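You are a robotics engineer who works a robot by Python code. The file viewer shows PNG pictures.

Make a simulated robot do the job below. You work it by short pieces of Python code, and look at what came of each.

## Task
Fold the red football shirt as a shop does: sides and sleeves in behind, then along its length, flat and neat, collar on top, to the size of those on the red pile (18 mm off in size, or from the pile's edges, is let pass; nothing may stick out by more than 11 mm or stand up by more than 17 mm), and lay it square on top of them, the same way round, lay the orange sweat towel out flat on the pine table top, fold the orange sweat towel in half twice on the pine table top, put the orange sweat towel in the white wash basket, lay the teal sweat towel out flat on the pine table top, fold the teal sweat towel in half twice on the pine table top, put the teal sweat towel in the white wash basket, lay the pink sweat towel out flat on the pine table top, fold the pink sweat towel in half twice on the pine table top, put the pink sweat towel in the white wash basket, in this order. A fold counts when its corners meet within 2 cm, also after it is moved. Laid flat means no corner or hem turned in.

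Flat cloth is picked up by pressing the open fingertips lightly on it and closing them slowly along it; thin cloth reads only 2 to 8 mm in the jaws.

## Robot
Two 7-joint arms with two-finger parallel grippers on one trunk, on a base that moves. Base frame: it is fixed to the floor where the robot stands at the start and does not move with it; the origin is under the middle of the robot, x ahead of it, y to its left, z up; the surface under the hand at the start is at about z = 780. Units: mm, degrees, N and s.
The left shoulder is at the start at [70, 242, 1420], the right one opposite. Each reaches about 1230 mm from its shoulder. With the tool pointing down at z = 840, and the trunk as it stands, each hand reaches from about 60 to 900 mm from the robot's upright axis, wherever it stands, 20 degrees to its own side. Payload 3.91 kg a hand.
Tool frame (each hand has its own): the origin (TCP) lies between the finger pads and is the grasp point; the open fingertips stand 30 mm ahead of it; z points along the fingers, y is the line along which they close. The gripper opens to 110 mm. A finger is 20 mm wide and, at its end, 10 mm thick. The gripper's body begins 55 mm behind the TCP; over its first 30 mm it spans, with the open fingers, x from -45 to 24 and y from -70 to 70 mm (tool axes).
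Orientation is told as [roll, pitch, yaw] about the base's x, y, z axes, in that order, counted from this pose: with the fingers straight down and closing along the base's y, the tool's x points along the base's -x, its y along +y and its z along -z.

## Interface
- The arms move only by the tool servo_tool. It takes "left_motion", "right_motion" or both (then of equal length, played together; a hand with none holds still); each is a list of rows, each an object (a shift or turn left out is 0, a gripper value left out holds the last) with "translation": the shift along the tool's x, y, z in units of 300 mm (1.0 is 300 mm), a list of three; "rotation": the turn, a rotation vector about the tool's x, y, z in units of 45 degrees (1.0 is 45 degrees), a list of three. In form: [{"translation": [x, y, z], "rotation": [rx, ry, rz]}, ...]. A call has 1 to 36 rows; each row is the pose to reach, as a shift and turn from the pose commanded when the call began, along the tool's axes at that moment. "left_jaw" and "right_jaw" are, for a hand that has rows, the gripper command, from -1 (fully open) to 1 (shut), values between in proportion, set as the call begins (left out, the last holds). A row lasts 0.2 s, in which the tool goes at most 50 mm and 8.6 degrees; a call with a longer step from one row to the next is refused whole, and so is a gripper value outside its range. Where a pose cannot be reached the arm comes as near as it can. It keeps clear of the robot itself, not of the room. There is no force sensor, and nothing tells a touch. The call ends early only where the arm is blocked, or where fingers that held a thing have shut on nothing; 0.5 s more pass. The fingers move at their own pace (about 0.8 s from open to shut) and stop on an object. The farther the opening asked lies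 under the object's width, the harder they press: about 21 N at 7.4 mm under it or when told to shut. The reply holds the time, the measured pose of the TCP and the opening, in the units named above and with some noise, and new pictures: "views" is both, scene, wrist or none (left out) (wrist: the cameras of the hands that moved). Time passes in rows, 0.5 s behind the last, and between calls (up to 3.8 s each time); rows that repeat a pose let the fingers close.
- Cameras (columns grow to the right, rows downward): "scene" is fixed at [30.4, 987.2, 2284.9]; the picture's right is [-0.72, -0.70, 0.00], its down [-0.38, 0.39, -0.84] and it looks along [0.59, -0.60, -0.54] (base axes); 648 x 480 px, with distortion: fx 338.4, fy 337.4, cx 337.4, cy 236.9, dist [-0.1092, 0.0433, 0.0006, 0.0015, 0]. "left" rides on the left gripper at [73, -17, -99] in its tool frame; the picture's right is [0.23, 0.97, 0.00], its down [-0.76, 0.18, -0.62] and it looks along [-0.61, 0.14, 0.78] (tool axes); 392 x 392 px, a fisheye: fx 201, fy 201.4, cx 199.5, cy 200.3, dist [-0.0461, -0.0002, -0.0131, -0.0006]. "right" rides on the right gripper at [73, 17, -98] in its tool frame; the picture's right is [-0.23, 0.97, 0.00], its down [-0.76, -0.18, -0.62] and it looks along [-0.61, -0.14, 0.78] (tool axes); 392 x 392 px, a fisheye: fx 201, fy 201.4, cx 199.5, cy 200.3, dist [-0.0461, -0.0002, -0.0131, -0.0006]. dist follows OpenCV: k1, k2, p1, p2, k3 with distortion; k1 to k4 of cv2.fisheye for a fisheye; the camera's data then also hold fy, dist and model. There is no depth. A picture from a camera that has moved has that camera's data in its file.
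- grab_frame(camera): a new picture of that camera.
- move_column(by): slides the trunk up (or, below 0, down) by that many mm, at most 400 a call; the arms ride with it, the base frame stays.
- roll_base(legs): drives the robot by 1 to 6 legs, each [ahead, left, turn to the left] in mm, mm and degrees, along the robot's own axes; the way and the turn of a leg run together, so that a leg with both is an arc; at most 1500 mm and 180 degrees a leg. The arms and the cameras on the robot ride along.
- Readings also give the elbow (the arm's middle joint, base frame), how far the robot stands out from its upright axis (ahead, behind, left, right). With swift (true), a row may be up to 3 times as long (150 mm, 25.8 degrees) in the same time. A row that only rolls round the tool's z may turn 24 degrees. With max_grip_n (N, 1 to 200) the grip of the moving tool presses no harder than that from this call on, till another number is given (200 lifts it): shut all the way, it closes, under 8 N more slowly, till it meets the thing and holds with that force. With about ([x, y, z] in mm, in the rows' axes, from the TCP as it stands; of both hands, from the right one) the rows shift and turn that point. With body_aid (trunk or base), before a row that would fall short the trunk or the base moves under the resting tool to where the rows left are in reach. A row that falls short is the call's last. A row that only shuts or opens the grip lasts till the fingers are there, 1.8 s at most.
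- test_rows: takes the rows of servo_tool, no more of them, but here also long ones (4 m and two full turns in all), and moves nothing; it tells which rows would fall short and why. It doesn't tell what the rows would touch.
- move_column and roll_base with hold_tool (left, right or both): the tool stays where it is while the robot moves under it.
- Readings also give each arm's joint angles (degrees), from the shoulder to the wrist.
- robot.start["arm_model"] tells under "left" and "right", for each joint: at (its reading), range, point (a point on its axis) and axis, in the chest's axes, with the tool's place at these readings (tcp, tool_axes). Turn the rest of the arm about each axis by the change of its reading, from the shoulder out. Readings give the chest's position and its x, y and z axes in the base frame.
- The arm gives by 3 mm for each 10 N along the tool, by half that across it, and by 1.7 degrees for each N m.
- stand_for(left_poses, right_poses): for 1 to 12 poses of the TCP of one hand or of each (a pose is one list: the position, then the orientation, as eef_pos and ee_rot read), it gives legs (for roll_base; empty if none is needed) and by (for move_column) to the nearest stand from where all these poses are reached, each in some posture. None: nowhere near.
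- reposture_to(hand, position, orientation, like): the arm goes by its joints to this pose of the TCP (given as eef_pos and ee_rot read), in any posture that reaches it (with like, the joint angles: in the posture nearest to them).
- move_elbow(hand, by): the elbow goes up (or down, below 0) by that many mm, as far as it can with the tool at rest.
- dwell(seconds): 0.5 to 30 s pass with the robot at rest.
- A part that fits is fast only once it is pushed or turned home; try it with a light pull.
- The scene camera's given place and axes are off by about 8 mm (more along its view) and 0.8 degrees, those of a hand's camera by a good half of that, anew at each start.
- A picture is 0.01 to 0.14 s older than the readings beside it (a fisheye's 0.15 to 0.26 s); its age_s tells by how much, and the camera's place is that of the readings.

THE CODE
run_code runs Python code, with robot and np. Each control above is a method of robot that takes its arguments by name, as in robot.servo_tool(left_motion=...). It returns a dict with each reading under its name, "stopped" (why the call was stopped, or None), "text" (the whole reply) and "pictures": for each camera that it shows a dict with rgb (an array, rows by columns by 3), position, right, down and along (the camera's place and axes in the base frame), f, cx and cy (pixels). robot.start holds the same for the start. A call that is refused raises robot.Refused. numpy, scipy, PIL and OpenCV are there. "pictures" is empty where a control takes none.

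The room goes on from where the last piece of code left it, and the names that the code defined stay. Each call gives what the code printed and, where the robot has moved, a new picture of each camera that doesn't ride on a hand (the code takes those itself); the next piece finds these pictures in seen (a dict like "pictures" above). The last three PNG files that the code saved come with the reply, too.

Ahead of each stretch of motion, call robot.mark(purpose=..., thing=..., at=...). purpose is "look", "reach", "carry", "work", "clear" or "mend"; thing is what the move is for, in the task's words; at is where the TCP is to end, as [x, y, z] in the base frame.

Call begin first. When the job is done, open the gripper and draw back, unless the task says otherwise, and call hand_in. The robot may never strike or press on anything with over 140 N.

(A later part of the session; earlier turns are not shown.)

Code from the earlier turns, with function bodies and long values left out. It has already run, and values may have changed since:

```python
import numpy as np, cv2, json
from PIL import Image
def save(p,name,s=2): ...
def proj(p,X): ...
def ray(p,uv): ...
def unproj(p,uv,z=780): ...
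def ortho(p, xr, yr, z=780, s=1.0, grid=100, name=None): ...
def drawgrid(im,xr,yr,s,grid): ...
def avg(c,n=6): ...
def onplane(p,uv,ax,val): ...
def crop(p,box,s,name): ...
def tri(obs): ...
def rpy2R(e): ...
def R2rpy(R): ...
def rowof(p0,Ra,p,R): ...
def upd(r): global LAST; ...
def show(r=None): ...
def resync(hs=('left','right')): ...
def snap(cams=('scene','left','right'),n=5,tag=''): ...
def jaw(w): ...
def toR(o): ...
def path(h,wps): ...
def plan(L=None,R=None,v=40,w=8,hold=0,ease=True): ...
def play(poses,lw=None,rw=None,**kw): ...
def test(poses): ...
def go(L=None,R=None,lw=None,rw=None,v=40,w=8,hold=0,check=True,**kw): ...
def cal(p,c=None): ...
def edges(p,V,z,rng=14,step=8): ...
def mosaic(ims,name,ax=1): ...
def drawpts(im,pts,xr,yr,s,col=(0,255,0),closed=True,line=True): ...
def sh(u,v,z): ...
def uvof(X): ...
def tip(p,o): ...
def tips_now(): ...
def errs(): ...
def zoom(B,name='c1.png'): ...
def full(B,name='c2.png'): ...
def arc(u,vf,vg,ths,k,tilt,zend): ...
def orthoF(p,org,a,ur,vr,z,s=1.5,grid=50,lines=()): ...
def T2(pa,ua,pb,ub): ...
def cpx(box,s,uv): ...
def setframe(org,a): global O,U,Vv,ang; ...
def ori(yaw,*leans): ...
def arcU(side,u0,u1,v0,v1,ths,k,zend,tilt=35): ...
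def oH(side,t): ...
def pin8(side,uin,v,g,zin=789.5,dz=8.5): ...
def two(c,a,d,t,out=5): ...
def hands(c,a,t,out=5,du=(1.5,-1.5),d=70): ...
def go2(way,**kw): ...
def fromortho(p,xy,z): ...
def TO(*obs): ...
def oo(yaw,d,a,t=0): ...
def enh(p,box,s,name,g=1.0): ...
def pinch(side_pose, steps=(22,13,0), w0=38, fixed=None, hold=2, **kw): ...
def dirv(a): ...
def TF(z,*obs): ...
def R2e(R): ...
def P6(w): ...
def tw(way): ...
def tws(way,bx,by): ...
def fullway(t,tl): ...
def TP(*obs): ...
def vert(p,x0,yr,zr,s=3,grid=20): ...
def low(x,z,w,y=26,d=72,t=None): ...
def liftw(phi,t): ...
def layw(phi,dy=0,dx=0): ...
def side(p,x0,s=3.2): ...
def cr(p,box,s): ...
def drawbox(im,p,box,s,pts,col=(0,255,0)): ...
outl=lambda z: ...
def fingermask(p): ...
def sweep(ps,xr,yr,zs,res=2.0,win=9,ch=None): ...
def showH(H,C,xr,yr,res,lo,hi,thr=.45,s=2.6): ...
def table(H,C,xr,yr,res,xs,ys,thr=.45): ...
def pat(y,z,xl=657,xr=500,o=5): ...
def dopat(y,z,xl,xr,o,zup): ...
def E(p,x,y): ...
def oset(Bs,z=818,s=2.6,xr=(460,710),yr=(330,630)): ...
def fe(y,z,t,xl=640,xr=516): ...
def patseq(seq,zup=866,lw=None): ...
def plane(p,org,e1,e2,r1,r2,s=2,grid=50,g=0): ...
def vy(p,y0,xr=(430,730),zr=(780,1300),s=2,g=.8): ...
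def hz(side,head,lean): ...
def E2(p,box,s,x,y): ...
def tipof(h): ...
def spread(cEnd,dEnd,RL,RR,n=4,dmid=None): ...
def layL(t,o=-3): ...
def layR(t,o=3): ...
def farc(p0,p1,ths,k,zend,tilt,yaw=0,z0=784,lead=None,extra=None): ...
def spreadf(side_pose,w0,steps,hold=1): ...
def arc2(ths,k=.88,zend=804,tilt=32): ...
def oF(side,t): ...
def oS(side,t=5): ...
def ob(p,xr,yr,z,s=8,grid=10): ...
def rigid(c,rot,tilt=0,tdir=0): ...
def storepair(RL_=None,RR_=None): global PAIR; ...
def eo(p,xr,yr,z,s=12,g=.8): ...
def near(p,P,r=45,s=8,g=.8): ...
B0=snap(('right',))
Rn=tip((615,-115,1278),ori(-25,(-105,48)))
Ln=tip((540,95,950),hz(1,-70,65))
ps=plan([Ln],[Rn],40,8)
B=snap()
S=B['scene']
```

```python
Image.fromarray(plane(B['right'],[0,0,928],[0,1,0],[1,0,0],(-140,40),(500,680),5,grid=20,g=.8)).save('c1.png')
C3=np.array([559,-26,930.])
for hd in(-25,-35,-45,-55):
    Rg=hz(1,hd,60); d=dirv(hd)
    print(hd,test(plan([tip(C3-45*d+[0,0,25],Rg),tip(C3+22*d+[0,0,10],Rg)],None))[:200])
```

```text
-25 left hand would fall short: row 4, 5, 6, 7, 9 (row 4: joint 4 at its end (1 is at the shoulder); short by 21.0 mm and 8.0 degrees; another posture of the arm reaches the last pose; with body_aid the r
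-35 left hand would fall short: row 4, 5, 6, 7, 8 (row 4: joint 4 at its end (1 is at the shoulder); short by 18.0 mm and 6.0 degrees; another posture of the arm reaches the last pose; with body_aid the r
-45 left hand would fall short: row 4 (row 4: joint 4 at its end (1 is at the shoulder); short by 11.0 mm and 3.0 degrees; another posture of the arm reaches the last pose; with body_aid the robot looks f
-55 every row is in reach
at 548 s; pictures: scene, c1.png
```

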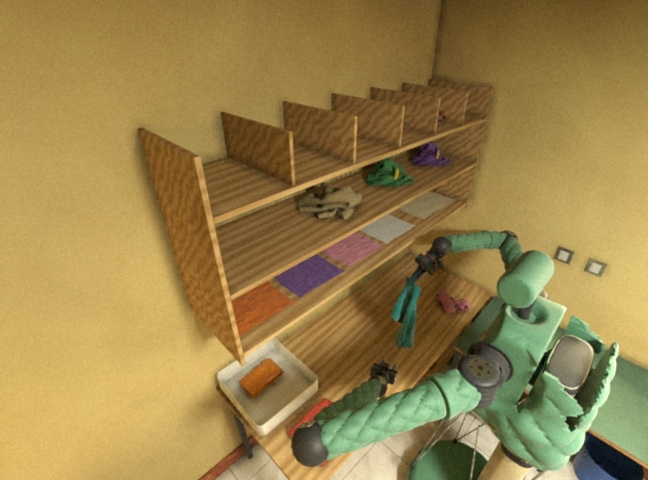

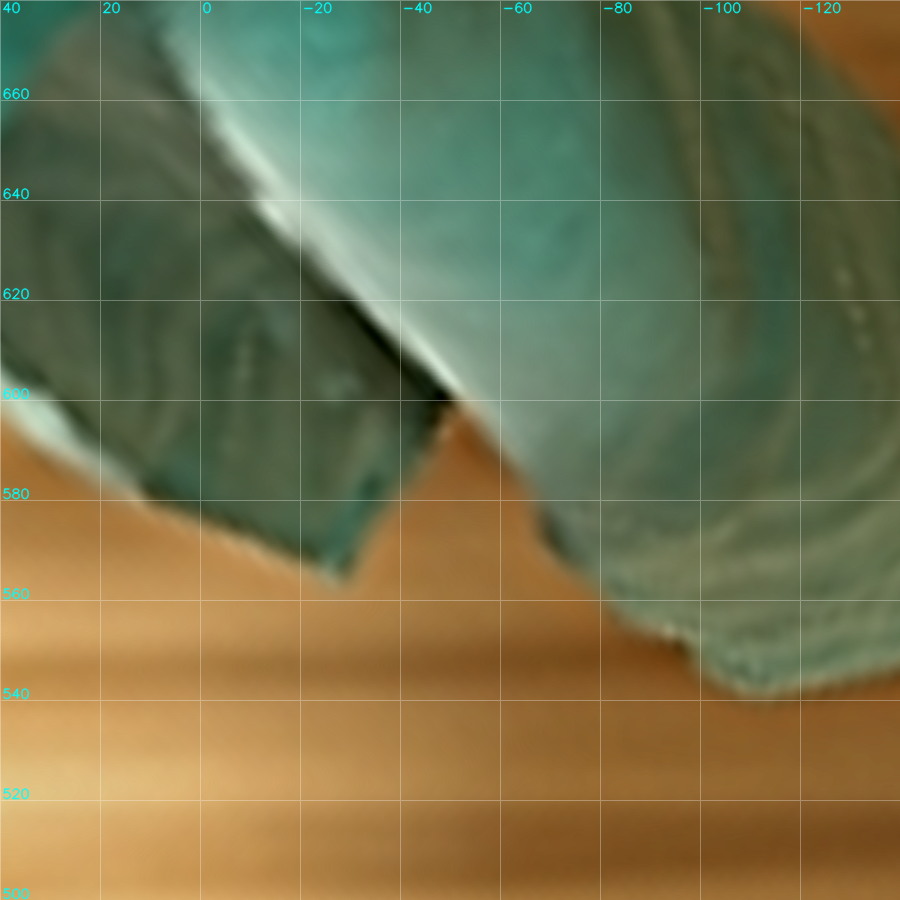

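```python
C3=np.array([561,-28,930.]); hd=-54; Rg=hz(1,hd,72); d=Rg[:,2]
ctr=C3+12*dirv(-31)+[0,0,9]
pre=tip(ctr-45*d,Rg); fin=tip(ctr+11*d,Rg)
print(test(plan([pre,fin],None))[:200])
go(L=[pre],v=30); show()
B2=snap(('left','right'))
mosaic([enh(B2['left'],(120,80,280,240),5,None),enh(B2['right'],(40,40,200,200),5,None)],'c2.png')
```

```text
every row is in reach
left [530.1, 24.1, 960.8] [0.6, -71.9, -54.5] w 45.4 cmd [529.4  23.5 962.2] [ -0. -72. -54.] elb [481.0, 622.0, 1229.0] q [74.6, 50.9, -127.6, 139.4, 137.4, 44.7, -78.1]
right [609.8, -137.1, 1297.5] [47.4, 7.2, -21.7] w 4.9 cmd [ 609.2 -136.5 1298.1] [ 47.6   7.4 -21.7] elb [404.0, -733.0, 1317.0] q [80.7, 63.7, -67.4, 139.0, 97.4, -54.5, 100.1]
t 551.5 stopped None base [64.1, -21.8, 0.0] chest [75.3, -21.8, 1346.5]
at 552 s; pictures: scene, c2.png
```

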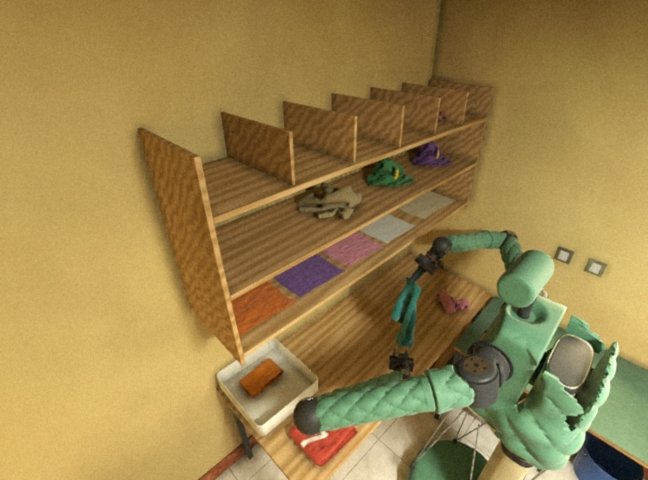

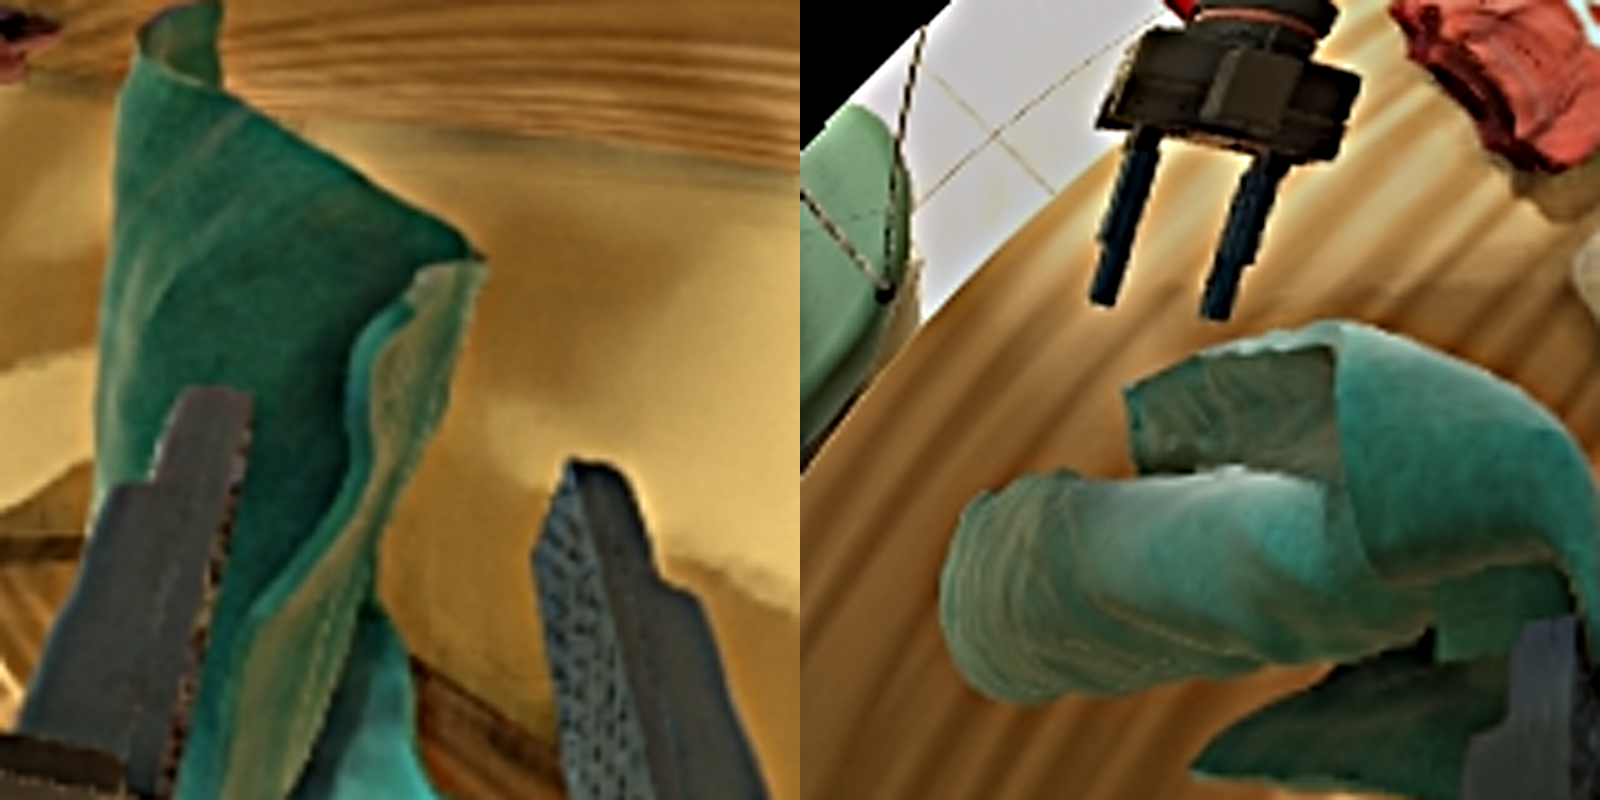

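```python
X1=TP(E2(B2['left'],(120,80),5,410,314),E2(B2['right'],(40,40),5,1126-800,390)); print(X1)
X2=TP(E2(B2['left'],(120,80),5,410,314),E2(B['left'],(140,95),8,385,388)); print(X2)
X3=TP(E2(B2['left'],(120,80),5,360,370),E2(B['left'],(140,95),8,275,425)); print(X3)
X4=TP(E2(B2['left'],(120,80),5,485,262),E2(B['left'],(140,95),8,543,400)); print(X4)
X5=TP(E2(B2['left'],(120,80),5,255,612),E2(B['left'],(140,95),8,225,690)); print(X5)
for X in(X1,X2,X3,X4,X5): print((fin[1].T@(X[0]-(fin[0]+30*fin[1][:,2]))).round(0))
```

```text
(array([565.6, -28.1, 930.2]), np.float64(1.3))
(array([576.6, -37. , 926.9]), np.float64(4.1))
(array([552. , -17.9, 936.7]), np.float64(4.1))
(array([626.6, -72.5, 916.4]), np.float64(0.6))
(array([554.5, -33.3, 984.3]), np.float64(5.3))
[ 11.  -1. -16.]
[10.  3. -2.]
[ 10.  -6. -34.]
[ 2. 22. 56.]
[-40. -13. -35.]
at 552 s; pictures: none, as the robot has not moved
```

```python
fin=tip(ctr+16*d+[0,0,0],Rg)
go(L=[fin],v=20); 
B3=snap(('left',))
go(L=[fin],lw=0,check=False); show()
B4=snap(('left',))
mosaic([enh(b['left'],(120,80,280,240),5,None) for b in(B3,B4)],'c2.png')
```

```text
left [563.2, -22.6, 942.4] [0.4, -71.7, -54.4] w 3.0 cmd [563.5 -23.4 943.3] [ -0. -72. -54.] elb [525.0, 574.0, 1212.0] q [73.9, 43.8, -125.0, 134.3, 141.3, 46.2, -77.5]
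right [609.7, -137.6, 1297.5] [47.4, 7.2, -21.7] w 4.9 cmd [ 609.2 -136.5 1298.1] [ 47.6   7.4 -21.7] elb [404.0, -734.0, 1318.0] q [80.7, 63.8, -67.4, 139.1, 97.4, -54.5, 100.2]
t 556.2 stopped None base [64.1, -21.8, 0.0] chest [75.6, -22.3, 1346.5]
at 556 s; pictures: scene, c2.png
```

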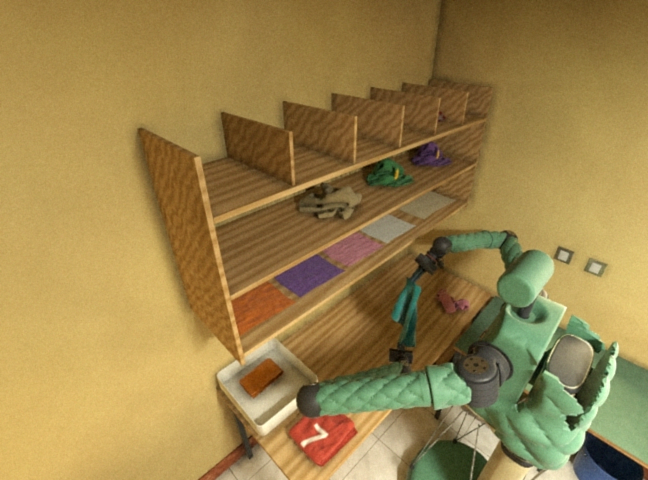

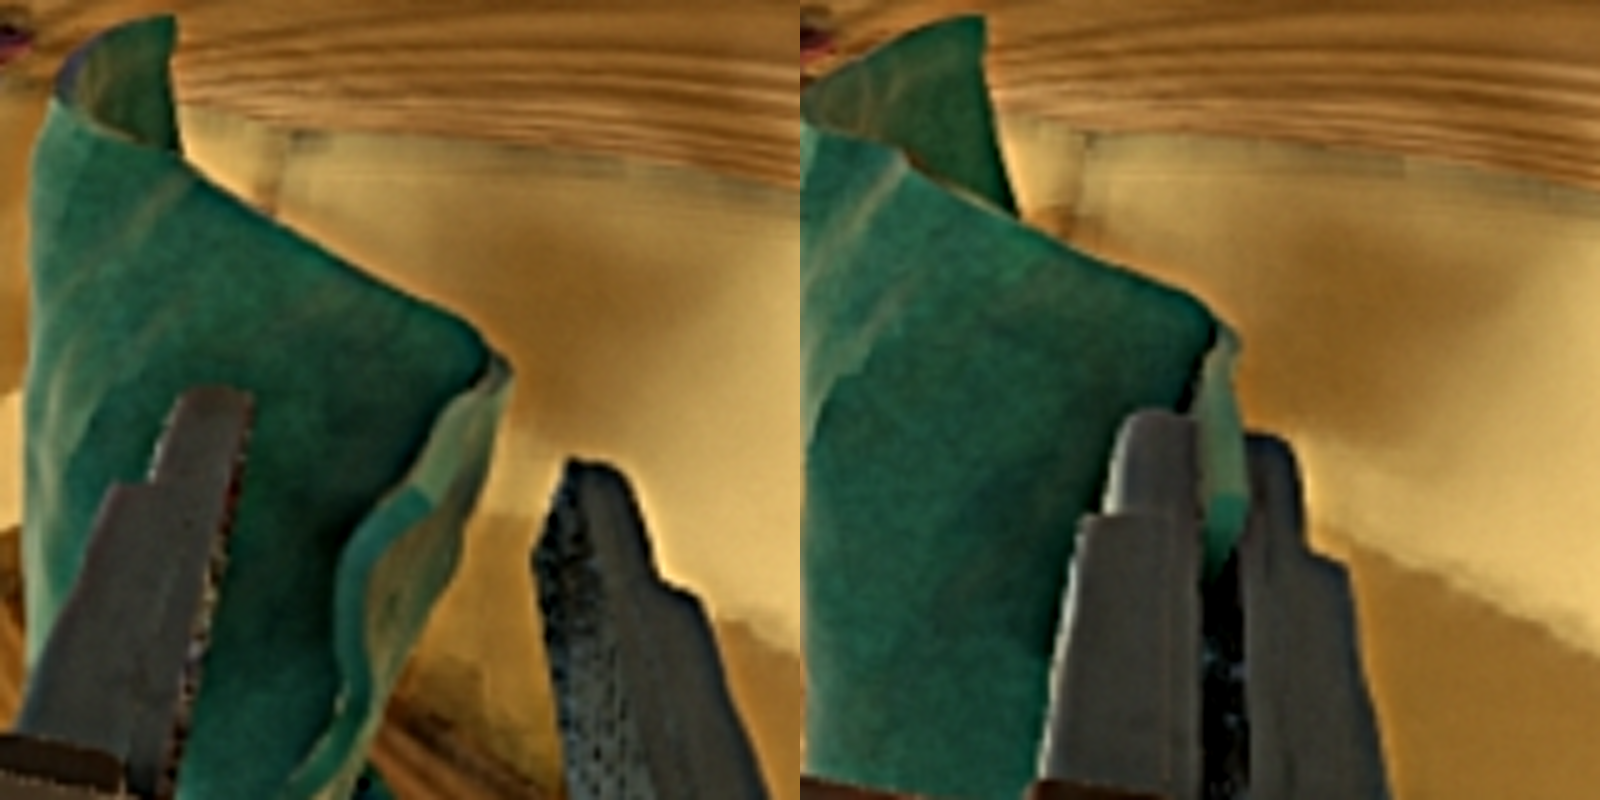

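```python
robot.mark(purpose='work',thing='teal sweat towel: hang it from the corner',at=[580,132,1290])
Lw=[tip((578,40,1010),ori(-68,(110,60))),tip((578,105,1130),ori(-82,(98,50))),tip((580,115,1235),ori(-90,(90,48)))]
Rw=[tip((608,-175,1235),ori(-15,(-102,50))),tip((600,-200,1150),ori(0,(-98,52))),tip((592,-160,1065),ori(15,(-95,55)))]
print(test(plan(Lw,Rw,40,8)))
go(L=Lw,R=Rw,v=40,w=8); show()
B0=snap(('scene',))
go(L=[tip((580,112,1255),ori(-90,(90,50))),tip((580,110,1275),ori(-90,(90,50)))],R=[tip((585,-185,1040),ori(40,(-92,58))),tip((575,-160,1000),ori(90,(-90,65)))],rw=45,v=40,w=8.4,hold=2); show()
B=snap(); full(B)
mosaic([cr(b['scene'],(330,260,470,400),6) for b in(B0,B)],'c1.png')
```

```text
left hand would fall short: row 6, 7, 8, 9, 10, 11 (row 6: joint 3, 5 at its end (1 is at the shoulder); short by 26.0 mm and 3.0 degrees; another posture of the arm reaches the last pose; with body_aid the robot looks for a place from which the rows are in reach)
Traceback (most recent call last):
  File "code202", line 5, in <module>
    go(L=Lw,R=Rw,v=40,w=8); show()
    ~~^^^^^^^^^^^^^^^^^^^^
  File "code6", line 45, in go
    if 'every row is in reach' not in t: raise RuntimeError(t)
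                                         ^^^^^^^^^^^^^^^^^^^^^
RuntimeError: left hand would fall short: row 6, 7, 8, 9, 10, 11 (row 6: joint 3, 5 at its end (1 is at the shoulder); short by 26.0 mm and 3.0 degrees; another posture of the arm reaches the last pose; with body_aid the robot looks for a place from which the rows are in reach)
at 556 s; pictures: scene
```

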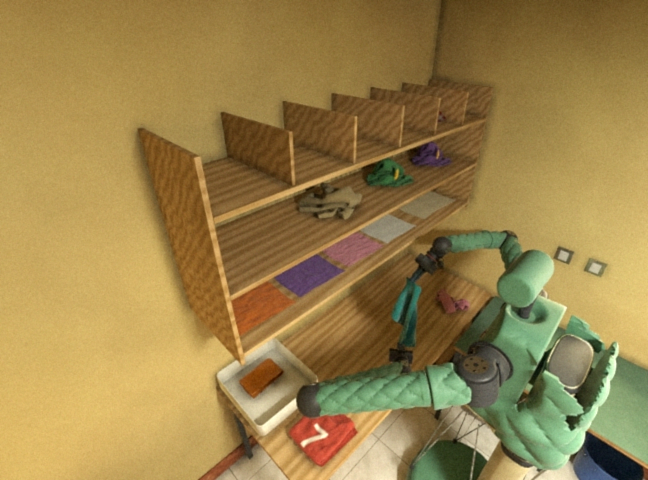

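```python
opts={
'a':[tip((560,50,955),hz(1,-70,66)),tip((575,110,1010),ori(-90,(90,62))),tip((580,118,1130),ori(-90,(90,52))),tip((580,115,1235),ori(-90,(90,48)))],
'b':[tip((575,30,965),hz(1,-78,68)),tip((580,90,1030),ori(-92,(88,62))),tip((580,118,1130),ori(-90,(90,52))),tip((580,115,1235),ori(-90,(90,48)))],
}
Rw=[tip((612,-150,1255),ori(-18,(-103,50))),tip((606,-190,1205),ori(-8,(-100,51))),tip((600,-200,1140),ori(3,(-98,52))),tip((592,-160,1065),ori(15,(-95,55)))]
for k,Lw in opts.items(): print(k,test(plan(Lw,Rw,40,8))[:250],[round(np.linalg.norm((a[0]+30*a[1][:,2])-(b[0]+30*b[1][:,2]))) for a,b in zip(Lw,Rw)])
```

```text
a every row is in reach [364, 359, 319, 324]
b every row is in reach [343, 331, 319, 324]
at 558 s; pictures: scene
```

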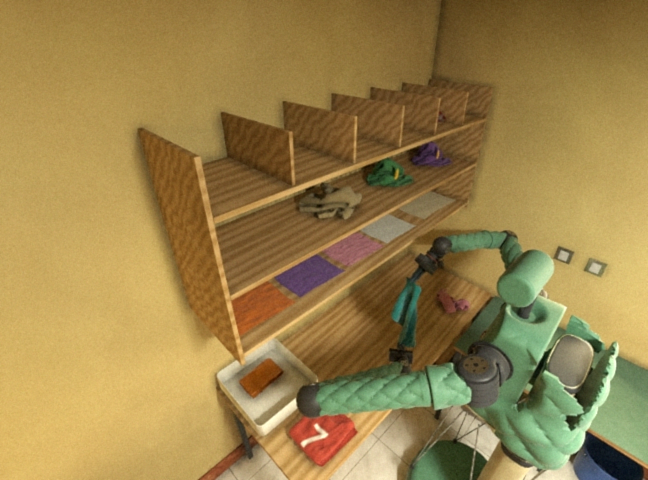

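```python
go(L=opts['b'],R=Rw,v=40,w=8); show()
B0=snap(('scene',))
Lw=[tip((580,112,1255),ori(-90,(90,50))),tip((580,110,1275),ori(-90,(90,50)))]; Rw=[tip((585,-185,1040),ori(40,(-92,58))),tip((575,-160,1000),ori(90,(-90,65)))]
go(L=Lw,R=Rw,rw=45,v=40,w=8.4,hold=2); show()
B=snap(); full(B)
mosaic([cr(b['scene'],(330,260,470,400),6) for b in(B0,B)],'c1.png')
```

```text
left [579.9, 138.2, 1254.8] [0.2, -48.0, -90.3] w 3.0 cmd [ 580.   137.3 1255.1] [ -0. -48. -90.] elb [336.0, 722.0, 1403.0] q [108.5, 71.2, -104.6, 138.3, 120.9, -44.8, -34.9]
right [590.7, -184.3, 1081.9] [53.2, -16.0, 6.6] w 4.9 cmd [ 589.9 -184.5 1082.2] [ 53.3 -16.3   6.8] elb [312.0, -766.0, 1244.0] q [57.7, 71.7, -75.3, 135.3, 101.9, -36.8, 31.8]
t 561.3 stopped None base [64.1, -21.8, 0.0] chest [74.3, -21.2, 1345.1]
left [580.0, 133.1, 1293.6] [0.1, -50.0, -89.9] w 3.0 cmd [ 580.   133.  1294.3] [ -0. -50. -90.] elb [336.0, 721.0, 1409.0] q [109.5, 71.1, -100.9, 137.9, 124.8, -45.6, -34.0]
right [575.2, -186.9, 1011.9] [0.3, -64.9, 89.9] w 44.8 cmd [ 575.  -187.2 1012.7] [  0. -65.  90.] elb [283.0, -760.0, 1186.0] q [38.7, 69.9, -65.7, 129.8, 118.8, -34.6, -66.8]
t 564.7 stopped None base [64.1, -21.8, 0.0] chest [73.9, -21.0, 1345.2]
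at 565 s; pictures: scene, c2.png, c1.png
```

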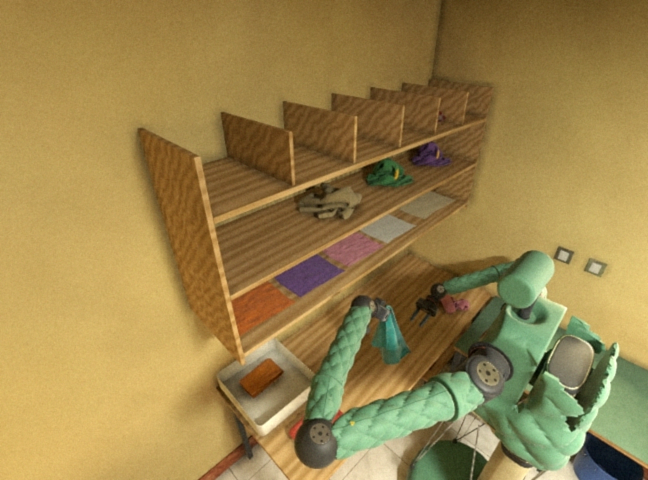

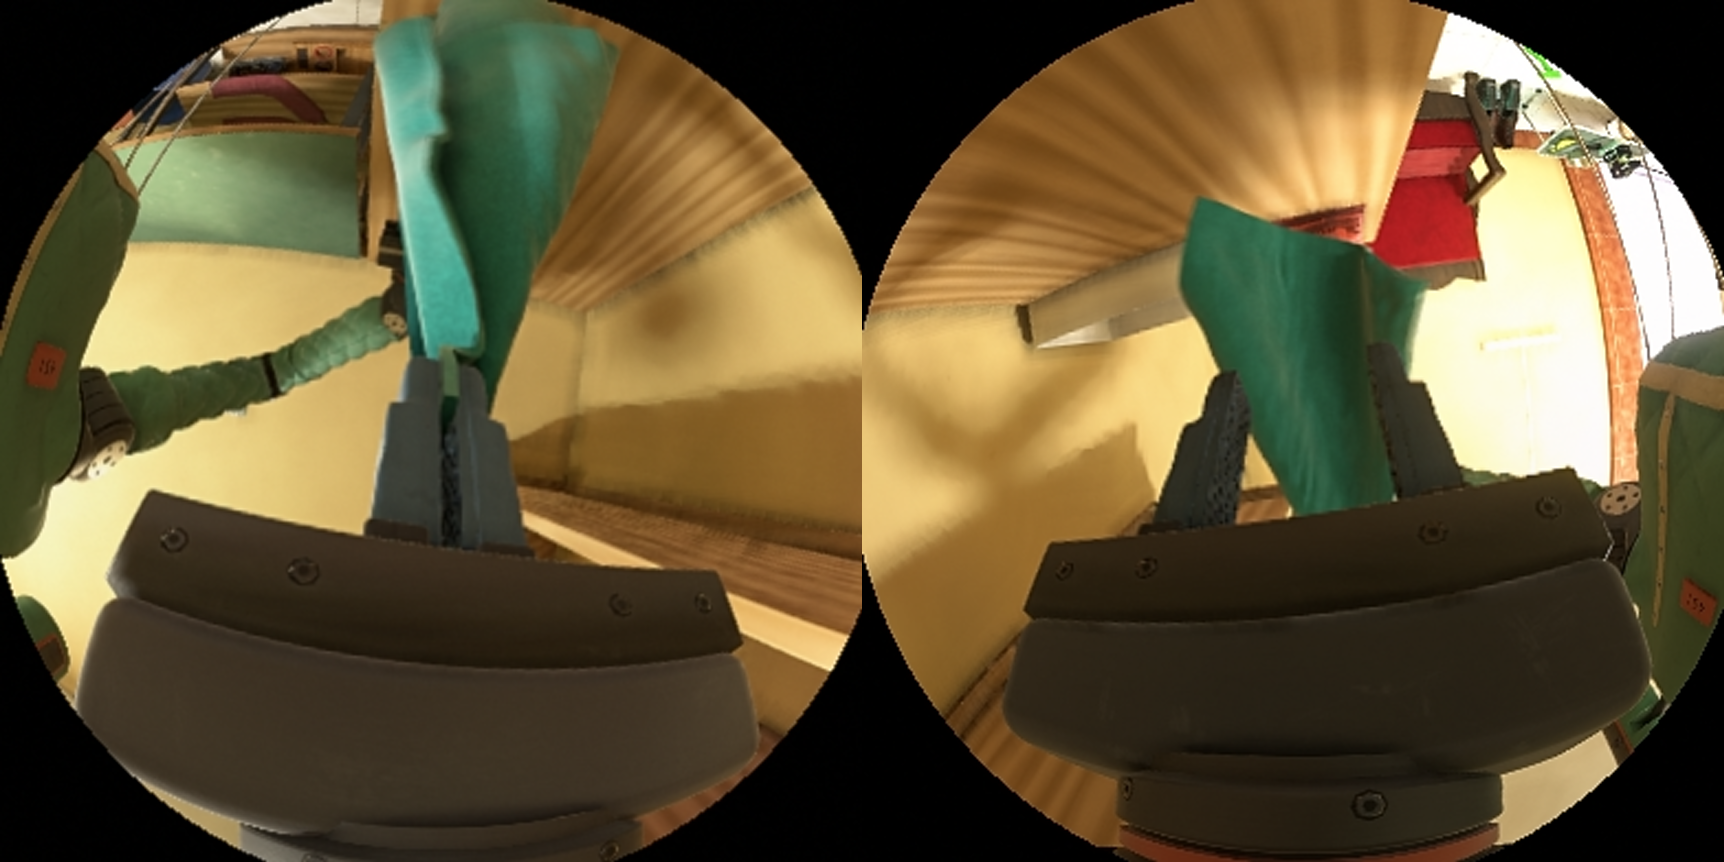

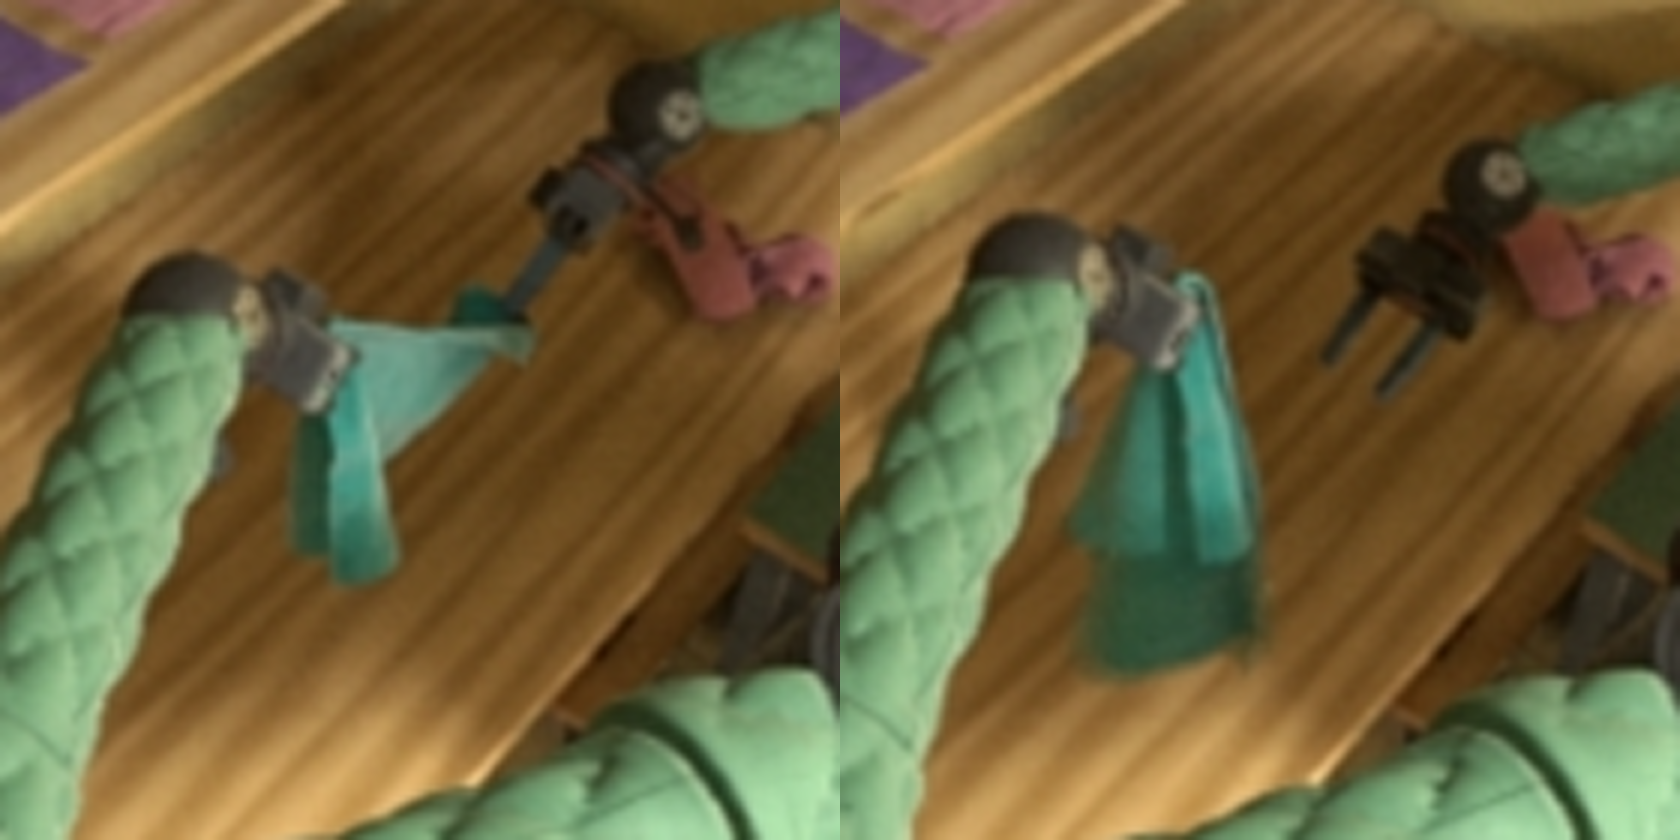

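```python
B=snap(); S=B['scene']
mosaic([enh(B['right'],(130,75,280,240),6,None),enh(S,(360,295,425,377),12,None)[:984].repeat(1,0)] if False else [enh(B['right'],(130,75,280,239),6,None),enh(S,(360,295,425,377),12,None)],'c1.png')
```

```text
at 569 s; pictures: c1.png
```

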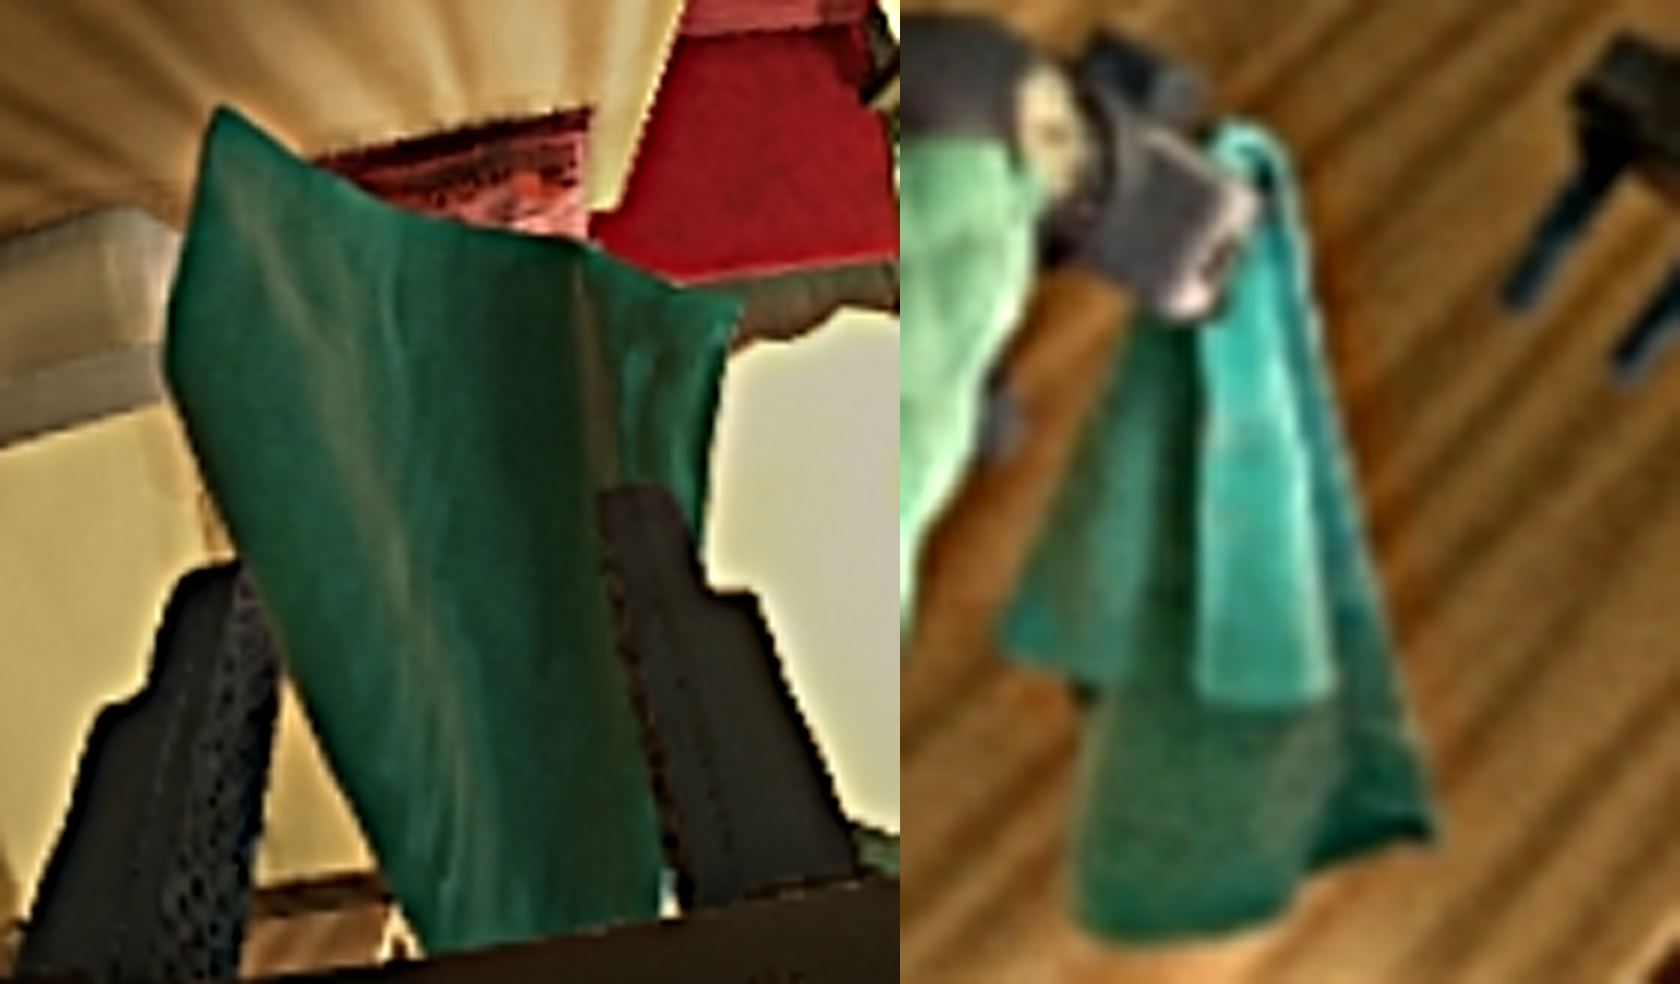

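```python
r_=lambda x,y:E2(B['right'],(130,75),6,x,y); s_=lambda x,y:E2(S,(360,295),12,x-900,y)
print('C0',TP(r_(742,298),s_(1438,845)))
print('fold',TP(r_(585,240),s_(1290,900)),TP(r_(585,240),s_(1310,870)))
print('bottom',TP(r_(222,104),s_(1090,935)),TP(r_(222,104),s_(1075,880)))
print('side',TP(r_(165,350),s_(1003,650)))
mosaic([vy(B['right'],100,xr=(460,740),zr=(780,1300),s=2),vy(S,100,xr=(460,740),zr=(780,1300),s=2)],'c1.png')
```

```text
C0 (array([483.5,  54. , 946.3]), np.float64(0.2))
fold (array([523.6,  92.4, 913.2]), np.float64(0.8)) (array([525. ,  77.5, 916. ]), np.float64(0.8))
bottom (array([623.1, 101.1, 824.4]), np.float64(7.1)) (array([630.7,  91.6, 831.7]), np.float64(3.2))
side (array([674.8,  83.9, 923. ]), np.float64(0.7))
at 569 s; pictures: c1.png
```

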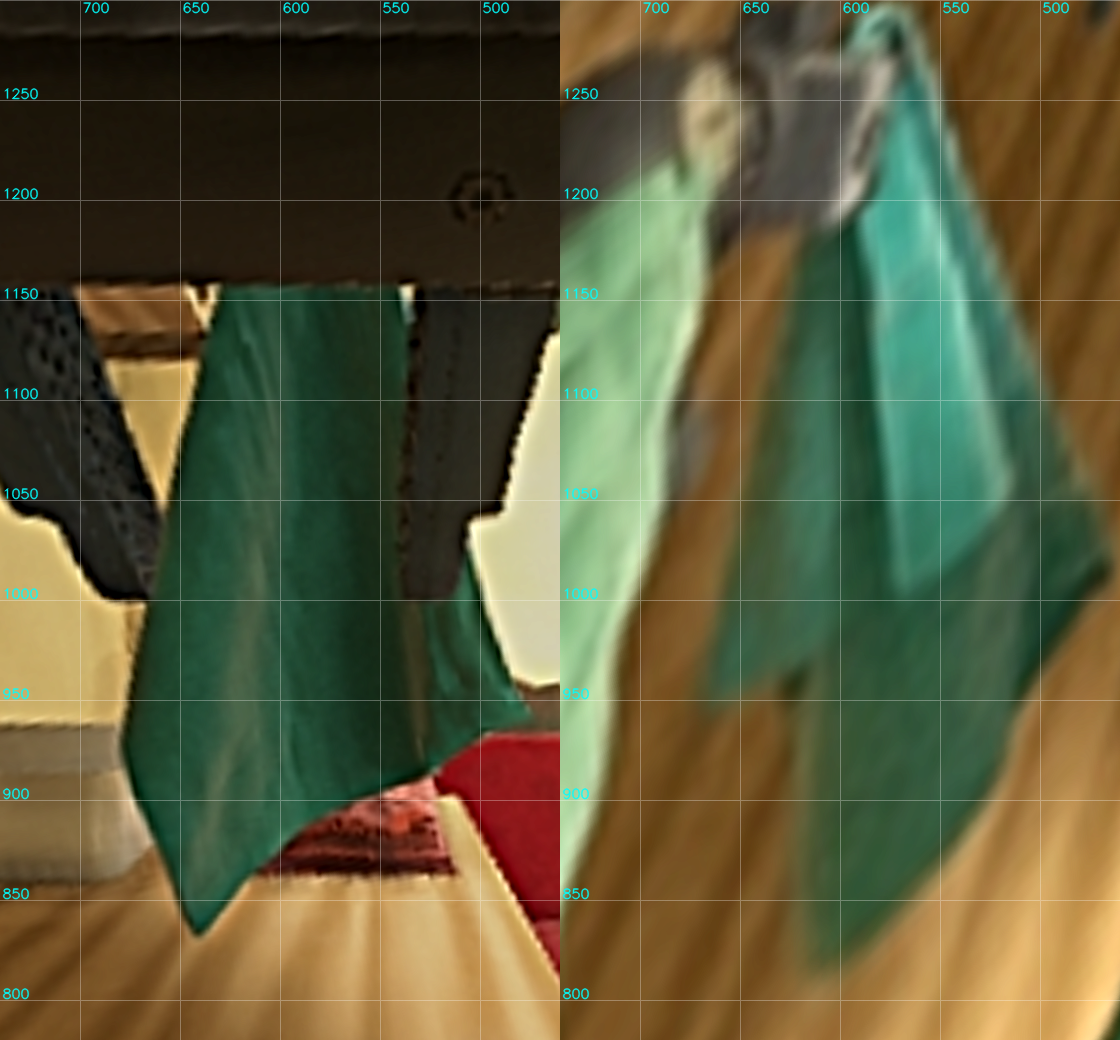

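```python
robot.mark(purpose='reach',thing='teal sweat towel: second corner',at=[575,15,965])
Ln=tip((640,120,1280),ori(-62,(114,50))); Rn=tip((545,-95,972),hz(-1,70,68))
ps=plan([Ln],[Rn],20,6); print(len(ps['left']),test(ps))
go(L=[Ln],R=[Rn],v=20,w=6,hold=3); show()
```

```text
6 every row is in reach
left [631.2, 141.9, 1298.4] [-4.7, -49.8, -59.8] w 3.0 cmd [ 630.7  141.  1299.3] [ -4.8 -49.8 -59.8] elb [334.0, 719.0, 1430.0] q [115.7, 70.5, -107.1, 138.7, 99.7, -38.5, 5.3]
right [536.4, -121.1, 982.2] [-0.2, -68.1, 70.4] w 44.8 cmd [ 535.5 -121.1  983.2] [  0. -68.  70.] elb [265.0, -739.0, 1121.0] q [26.5, 64.9, -64.8, 138.0, 52.6, -17.1, -4.6]
t 571.2 stopped None base [64.1, -21.8, 0.0] chest [73.6, -20.6, 1345.9]
at 571 s; pictures: scene
```

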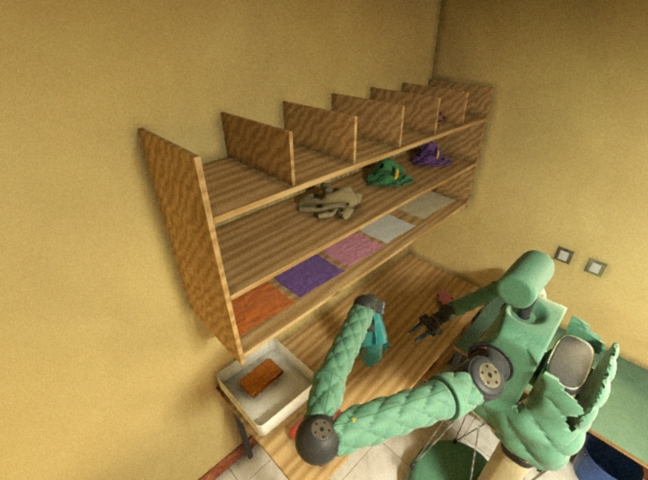

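```python
B=snap(); S=B['scene']
mosaic([enh(B['right'],(130,75,280,239),6,None),enh(S,(350,285,415,367),12,None)],'c1.png')
```

```text
at 572 s; pictures: c1.png
```

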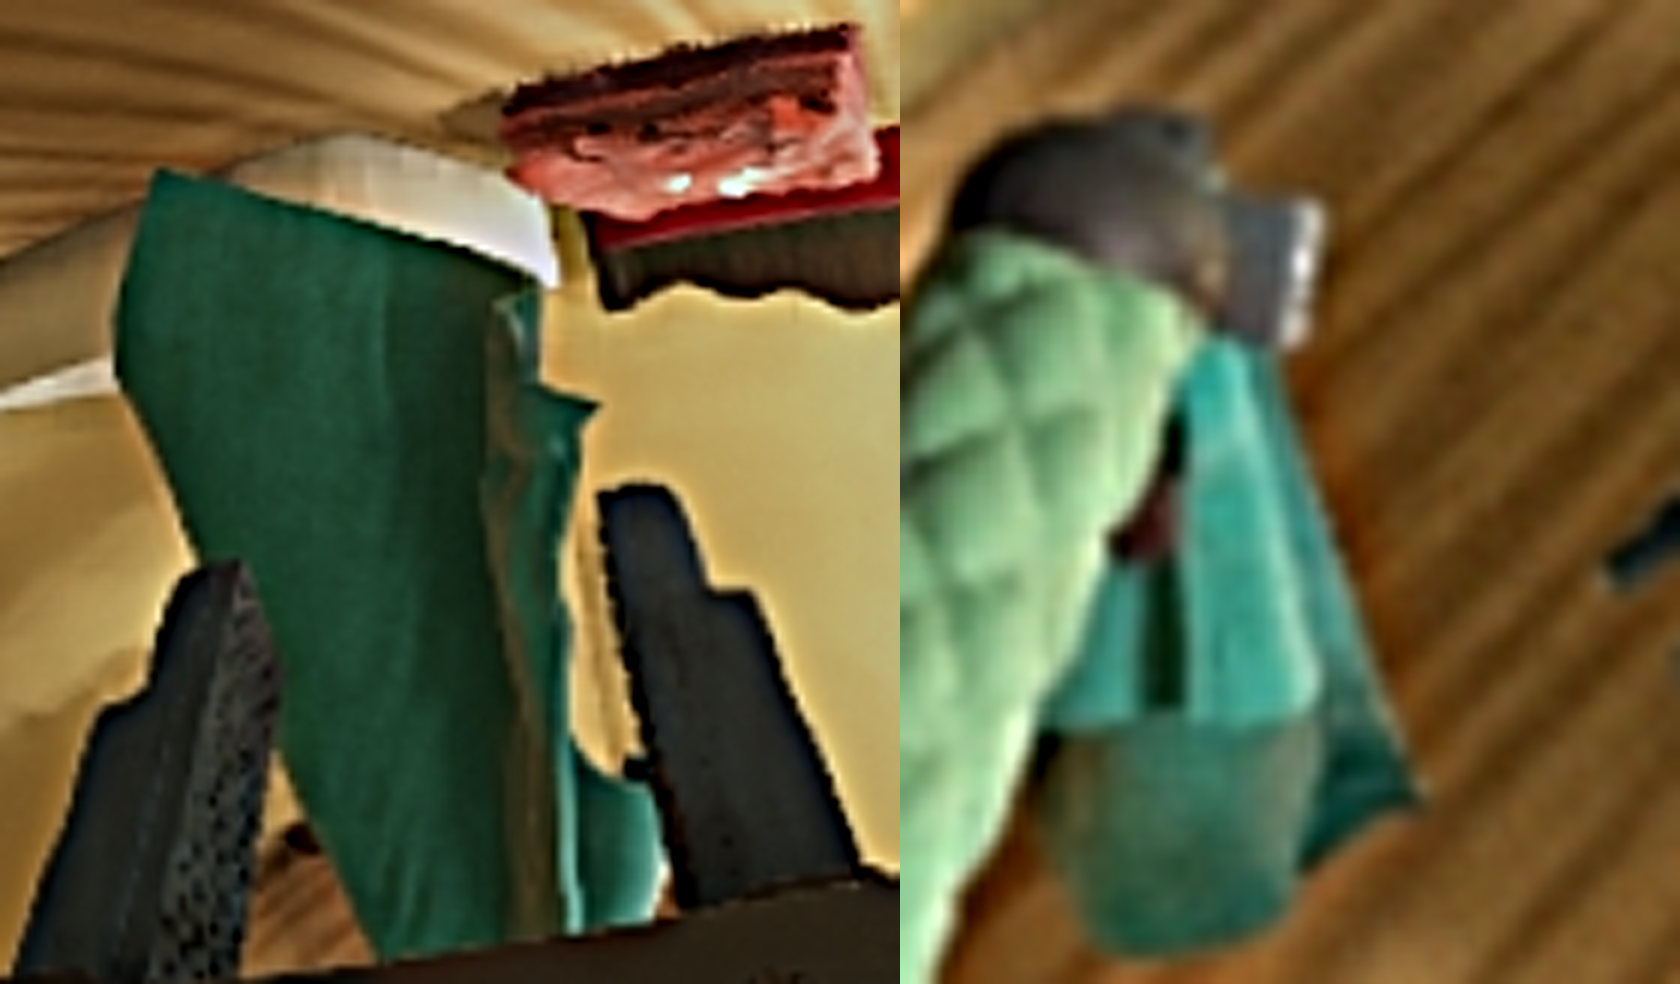

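```python
r_=lambda x,y:E2(B['right'],(130,75),6,x,y); s_=lambda x,y:E2(S,(350,285),12,x-900,y)
X=TP(r_(600,405),s_(1428,805)); print('C0',X)
print('fold',TP(r_(497,303),s_(1305,868)))
C0=X[0]; Rg=hz(-1,62,70); d=Rg[:,2]
ctr=C0+[0,0,8]
pre=tip(ctr-42*d,Rg)
print(test(plan(None,[pre,tip(ctr+24*d,Rg)]))[:200])
go(R=[pre],v=30); show()
B2=snap(('right',))
mosaic([enh(b['right'],(130,75,280,239),6,None) for b in(B,B2)],'c1.png')
```

```text
C0 (array([558.7,  36. , 957.1]), np.float64(1.5))
fold (array([590.4,  71.5, 924.4]), np.float64(0.6))
every row is in reach
left [631.1, 142.4, 1298.4] [-4.7, -49.8, -59.9] w 3.0 cmd [ 630.7  141.  1299.3] [ -4.8 -49.8 -59.8] elb [334.0, 719.0, 1430.0] q [115.7, 70.4, -107.1, 138.6, 99.7, -38.5, 5.3]
right [527.3, -22.8, 989.1] [-0.2, -69.8, 62.3] w 44.8 cmd [526.9 -23.7 989.7] [  0. -70.  62.] elb [240.0, -631.0, 963.0] q [12.0, 45.9, -52.4, 140.1, 26.4, -34.9, 11.4]
t 577.5 stopped None base [64.1, -21.8, 0.0] chest [73.1, -19.7, 1345.8]
at 578 s; pictures: scene, c1.png
```

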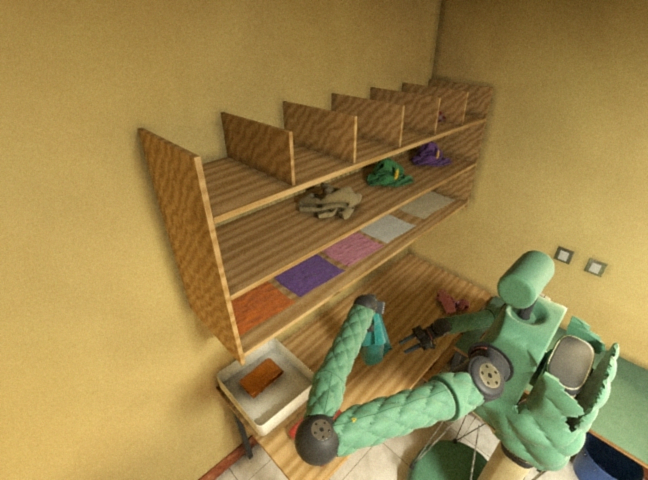

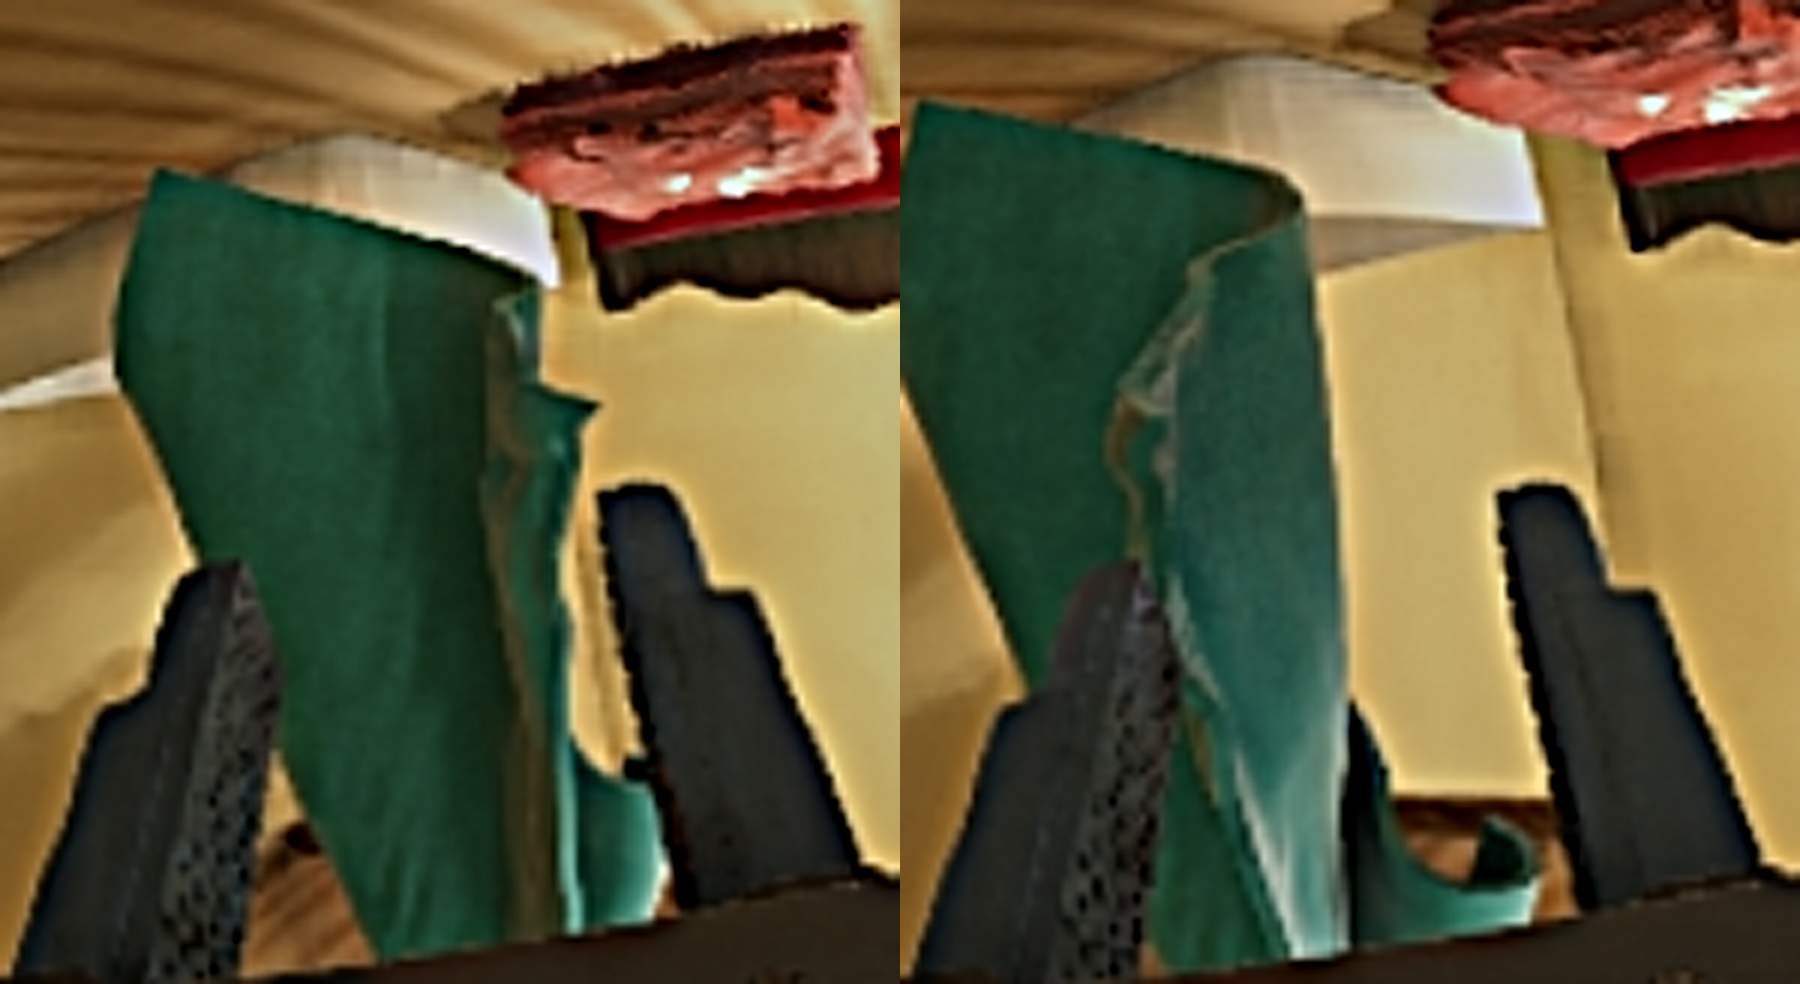

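```python
B3=snap(); S=B3['scene']
mosaic([enh(B3['right'],(130,75,280,239),6,None),enh(S,(350,285,415,367),12,None)],'c1.png')
print(proj(cal(B3['right']),np.array([C0]))*6-np.array([130,75])*6)
```

```text
[[410.61942289 398.84365684]]
at 579 s; pictures: c1.png
```

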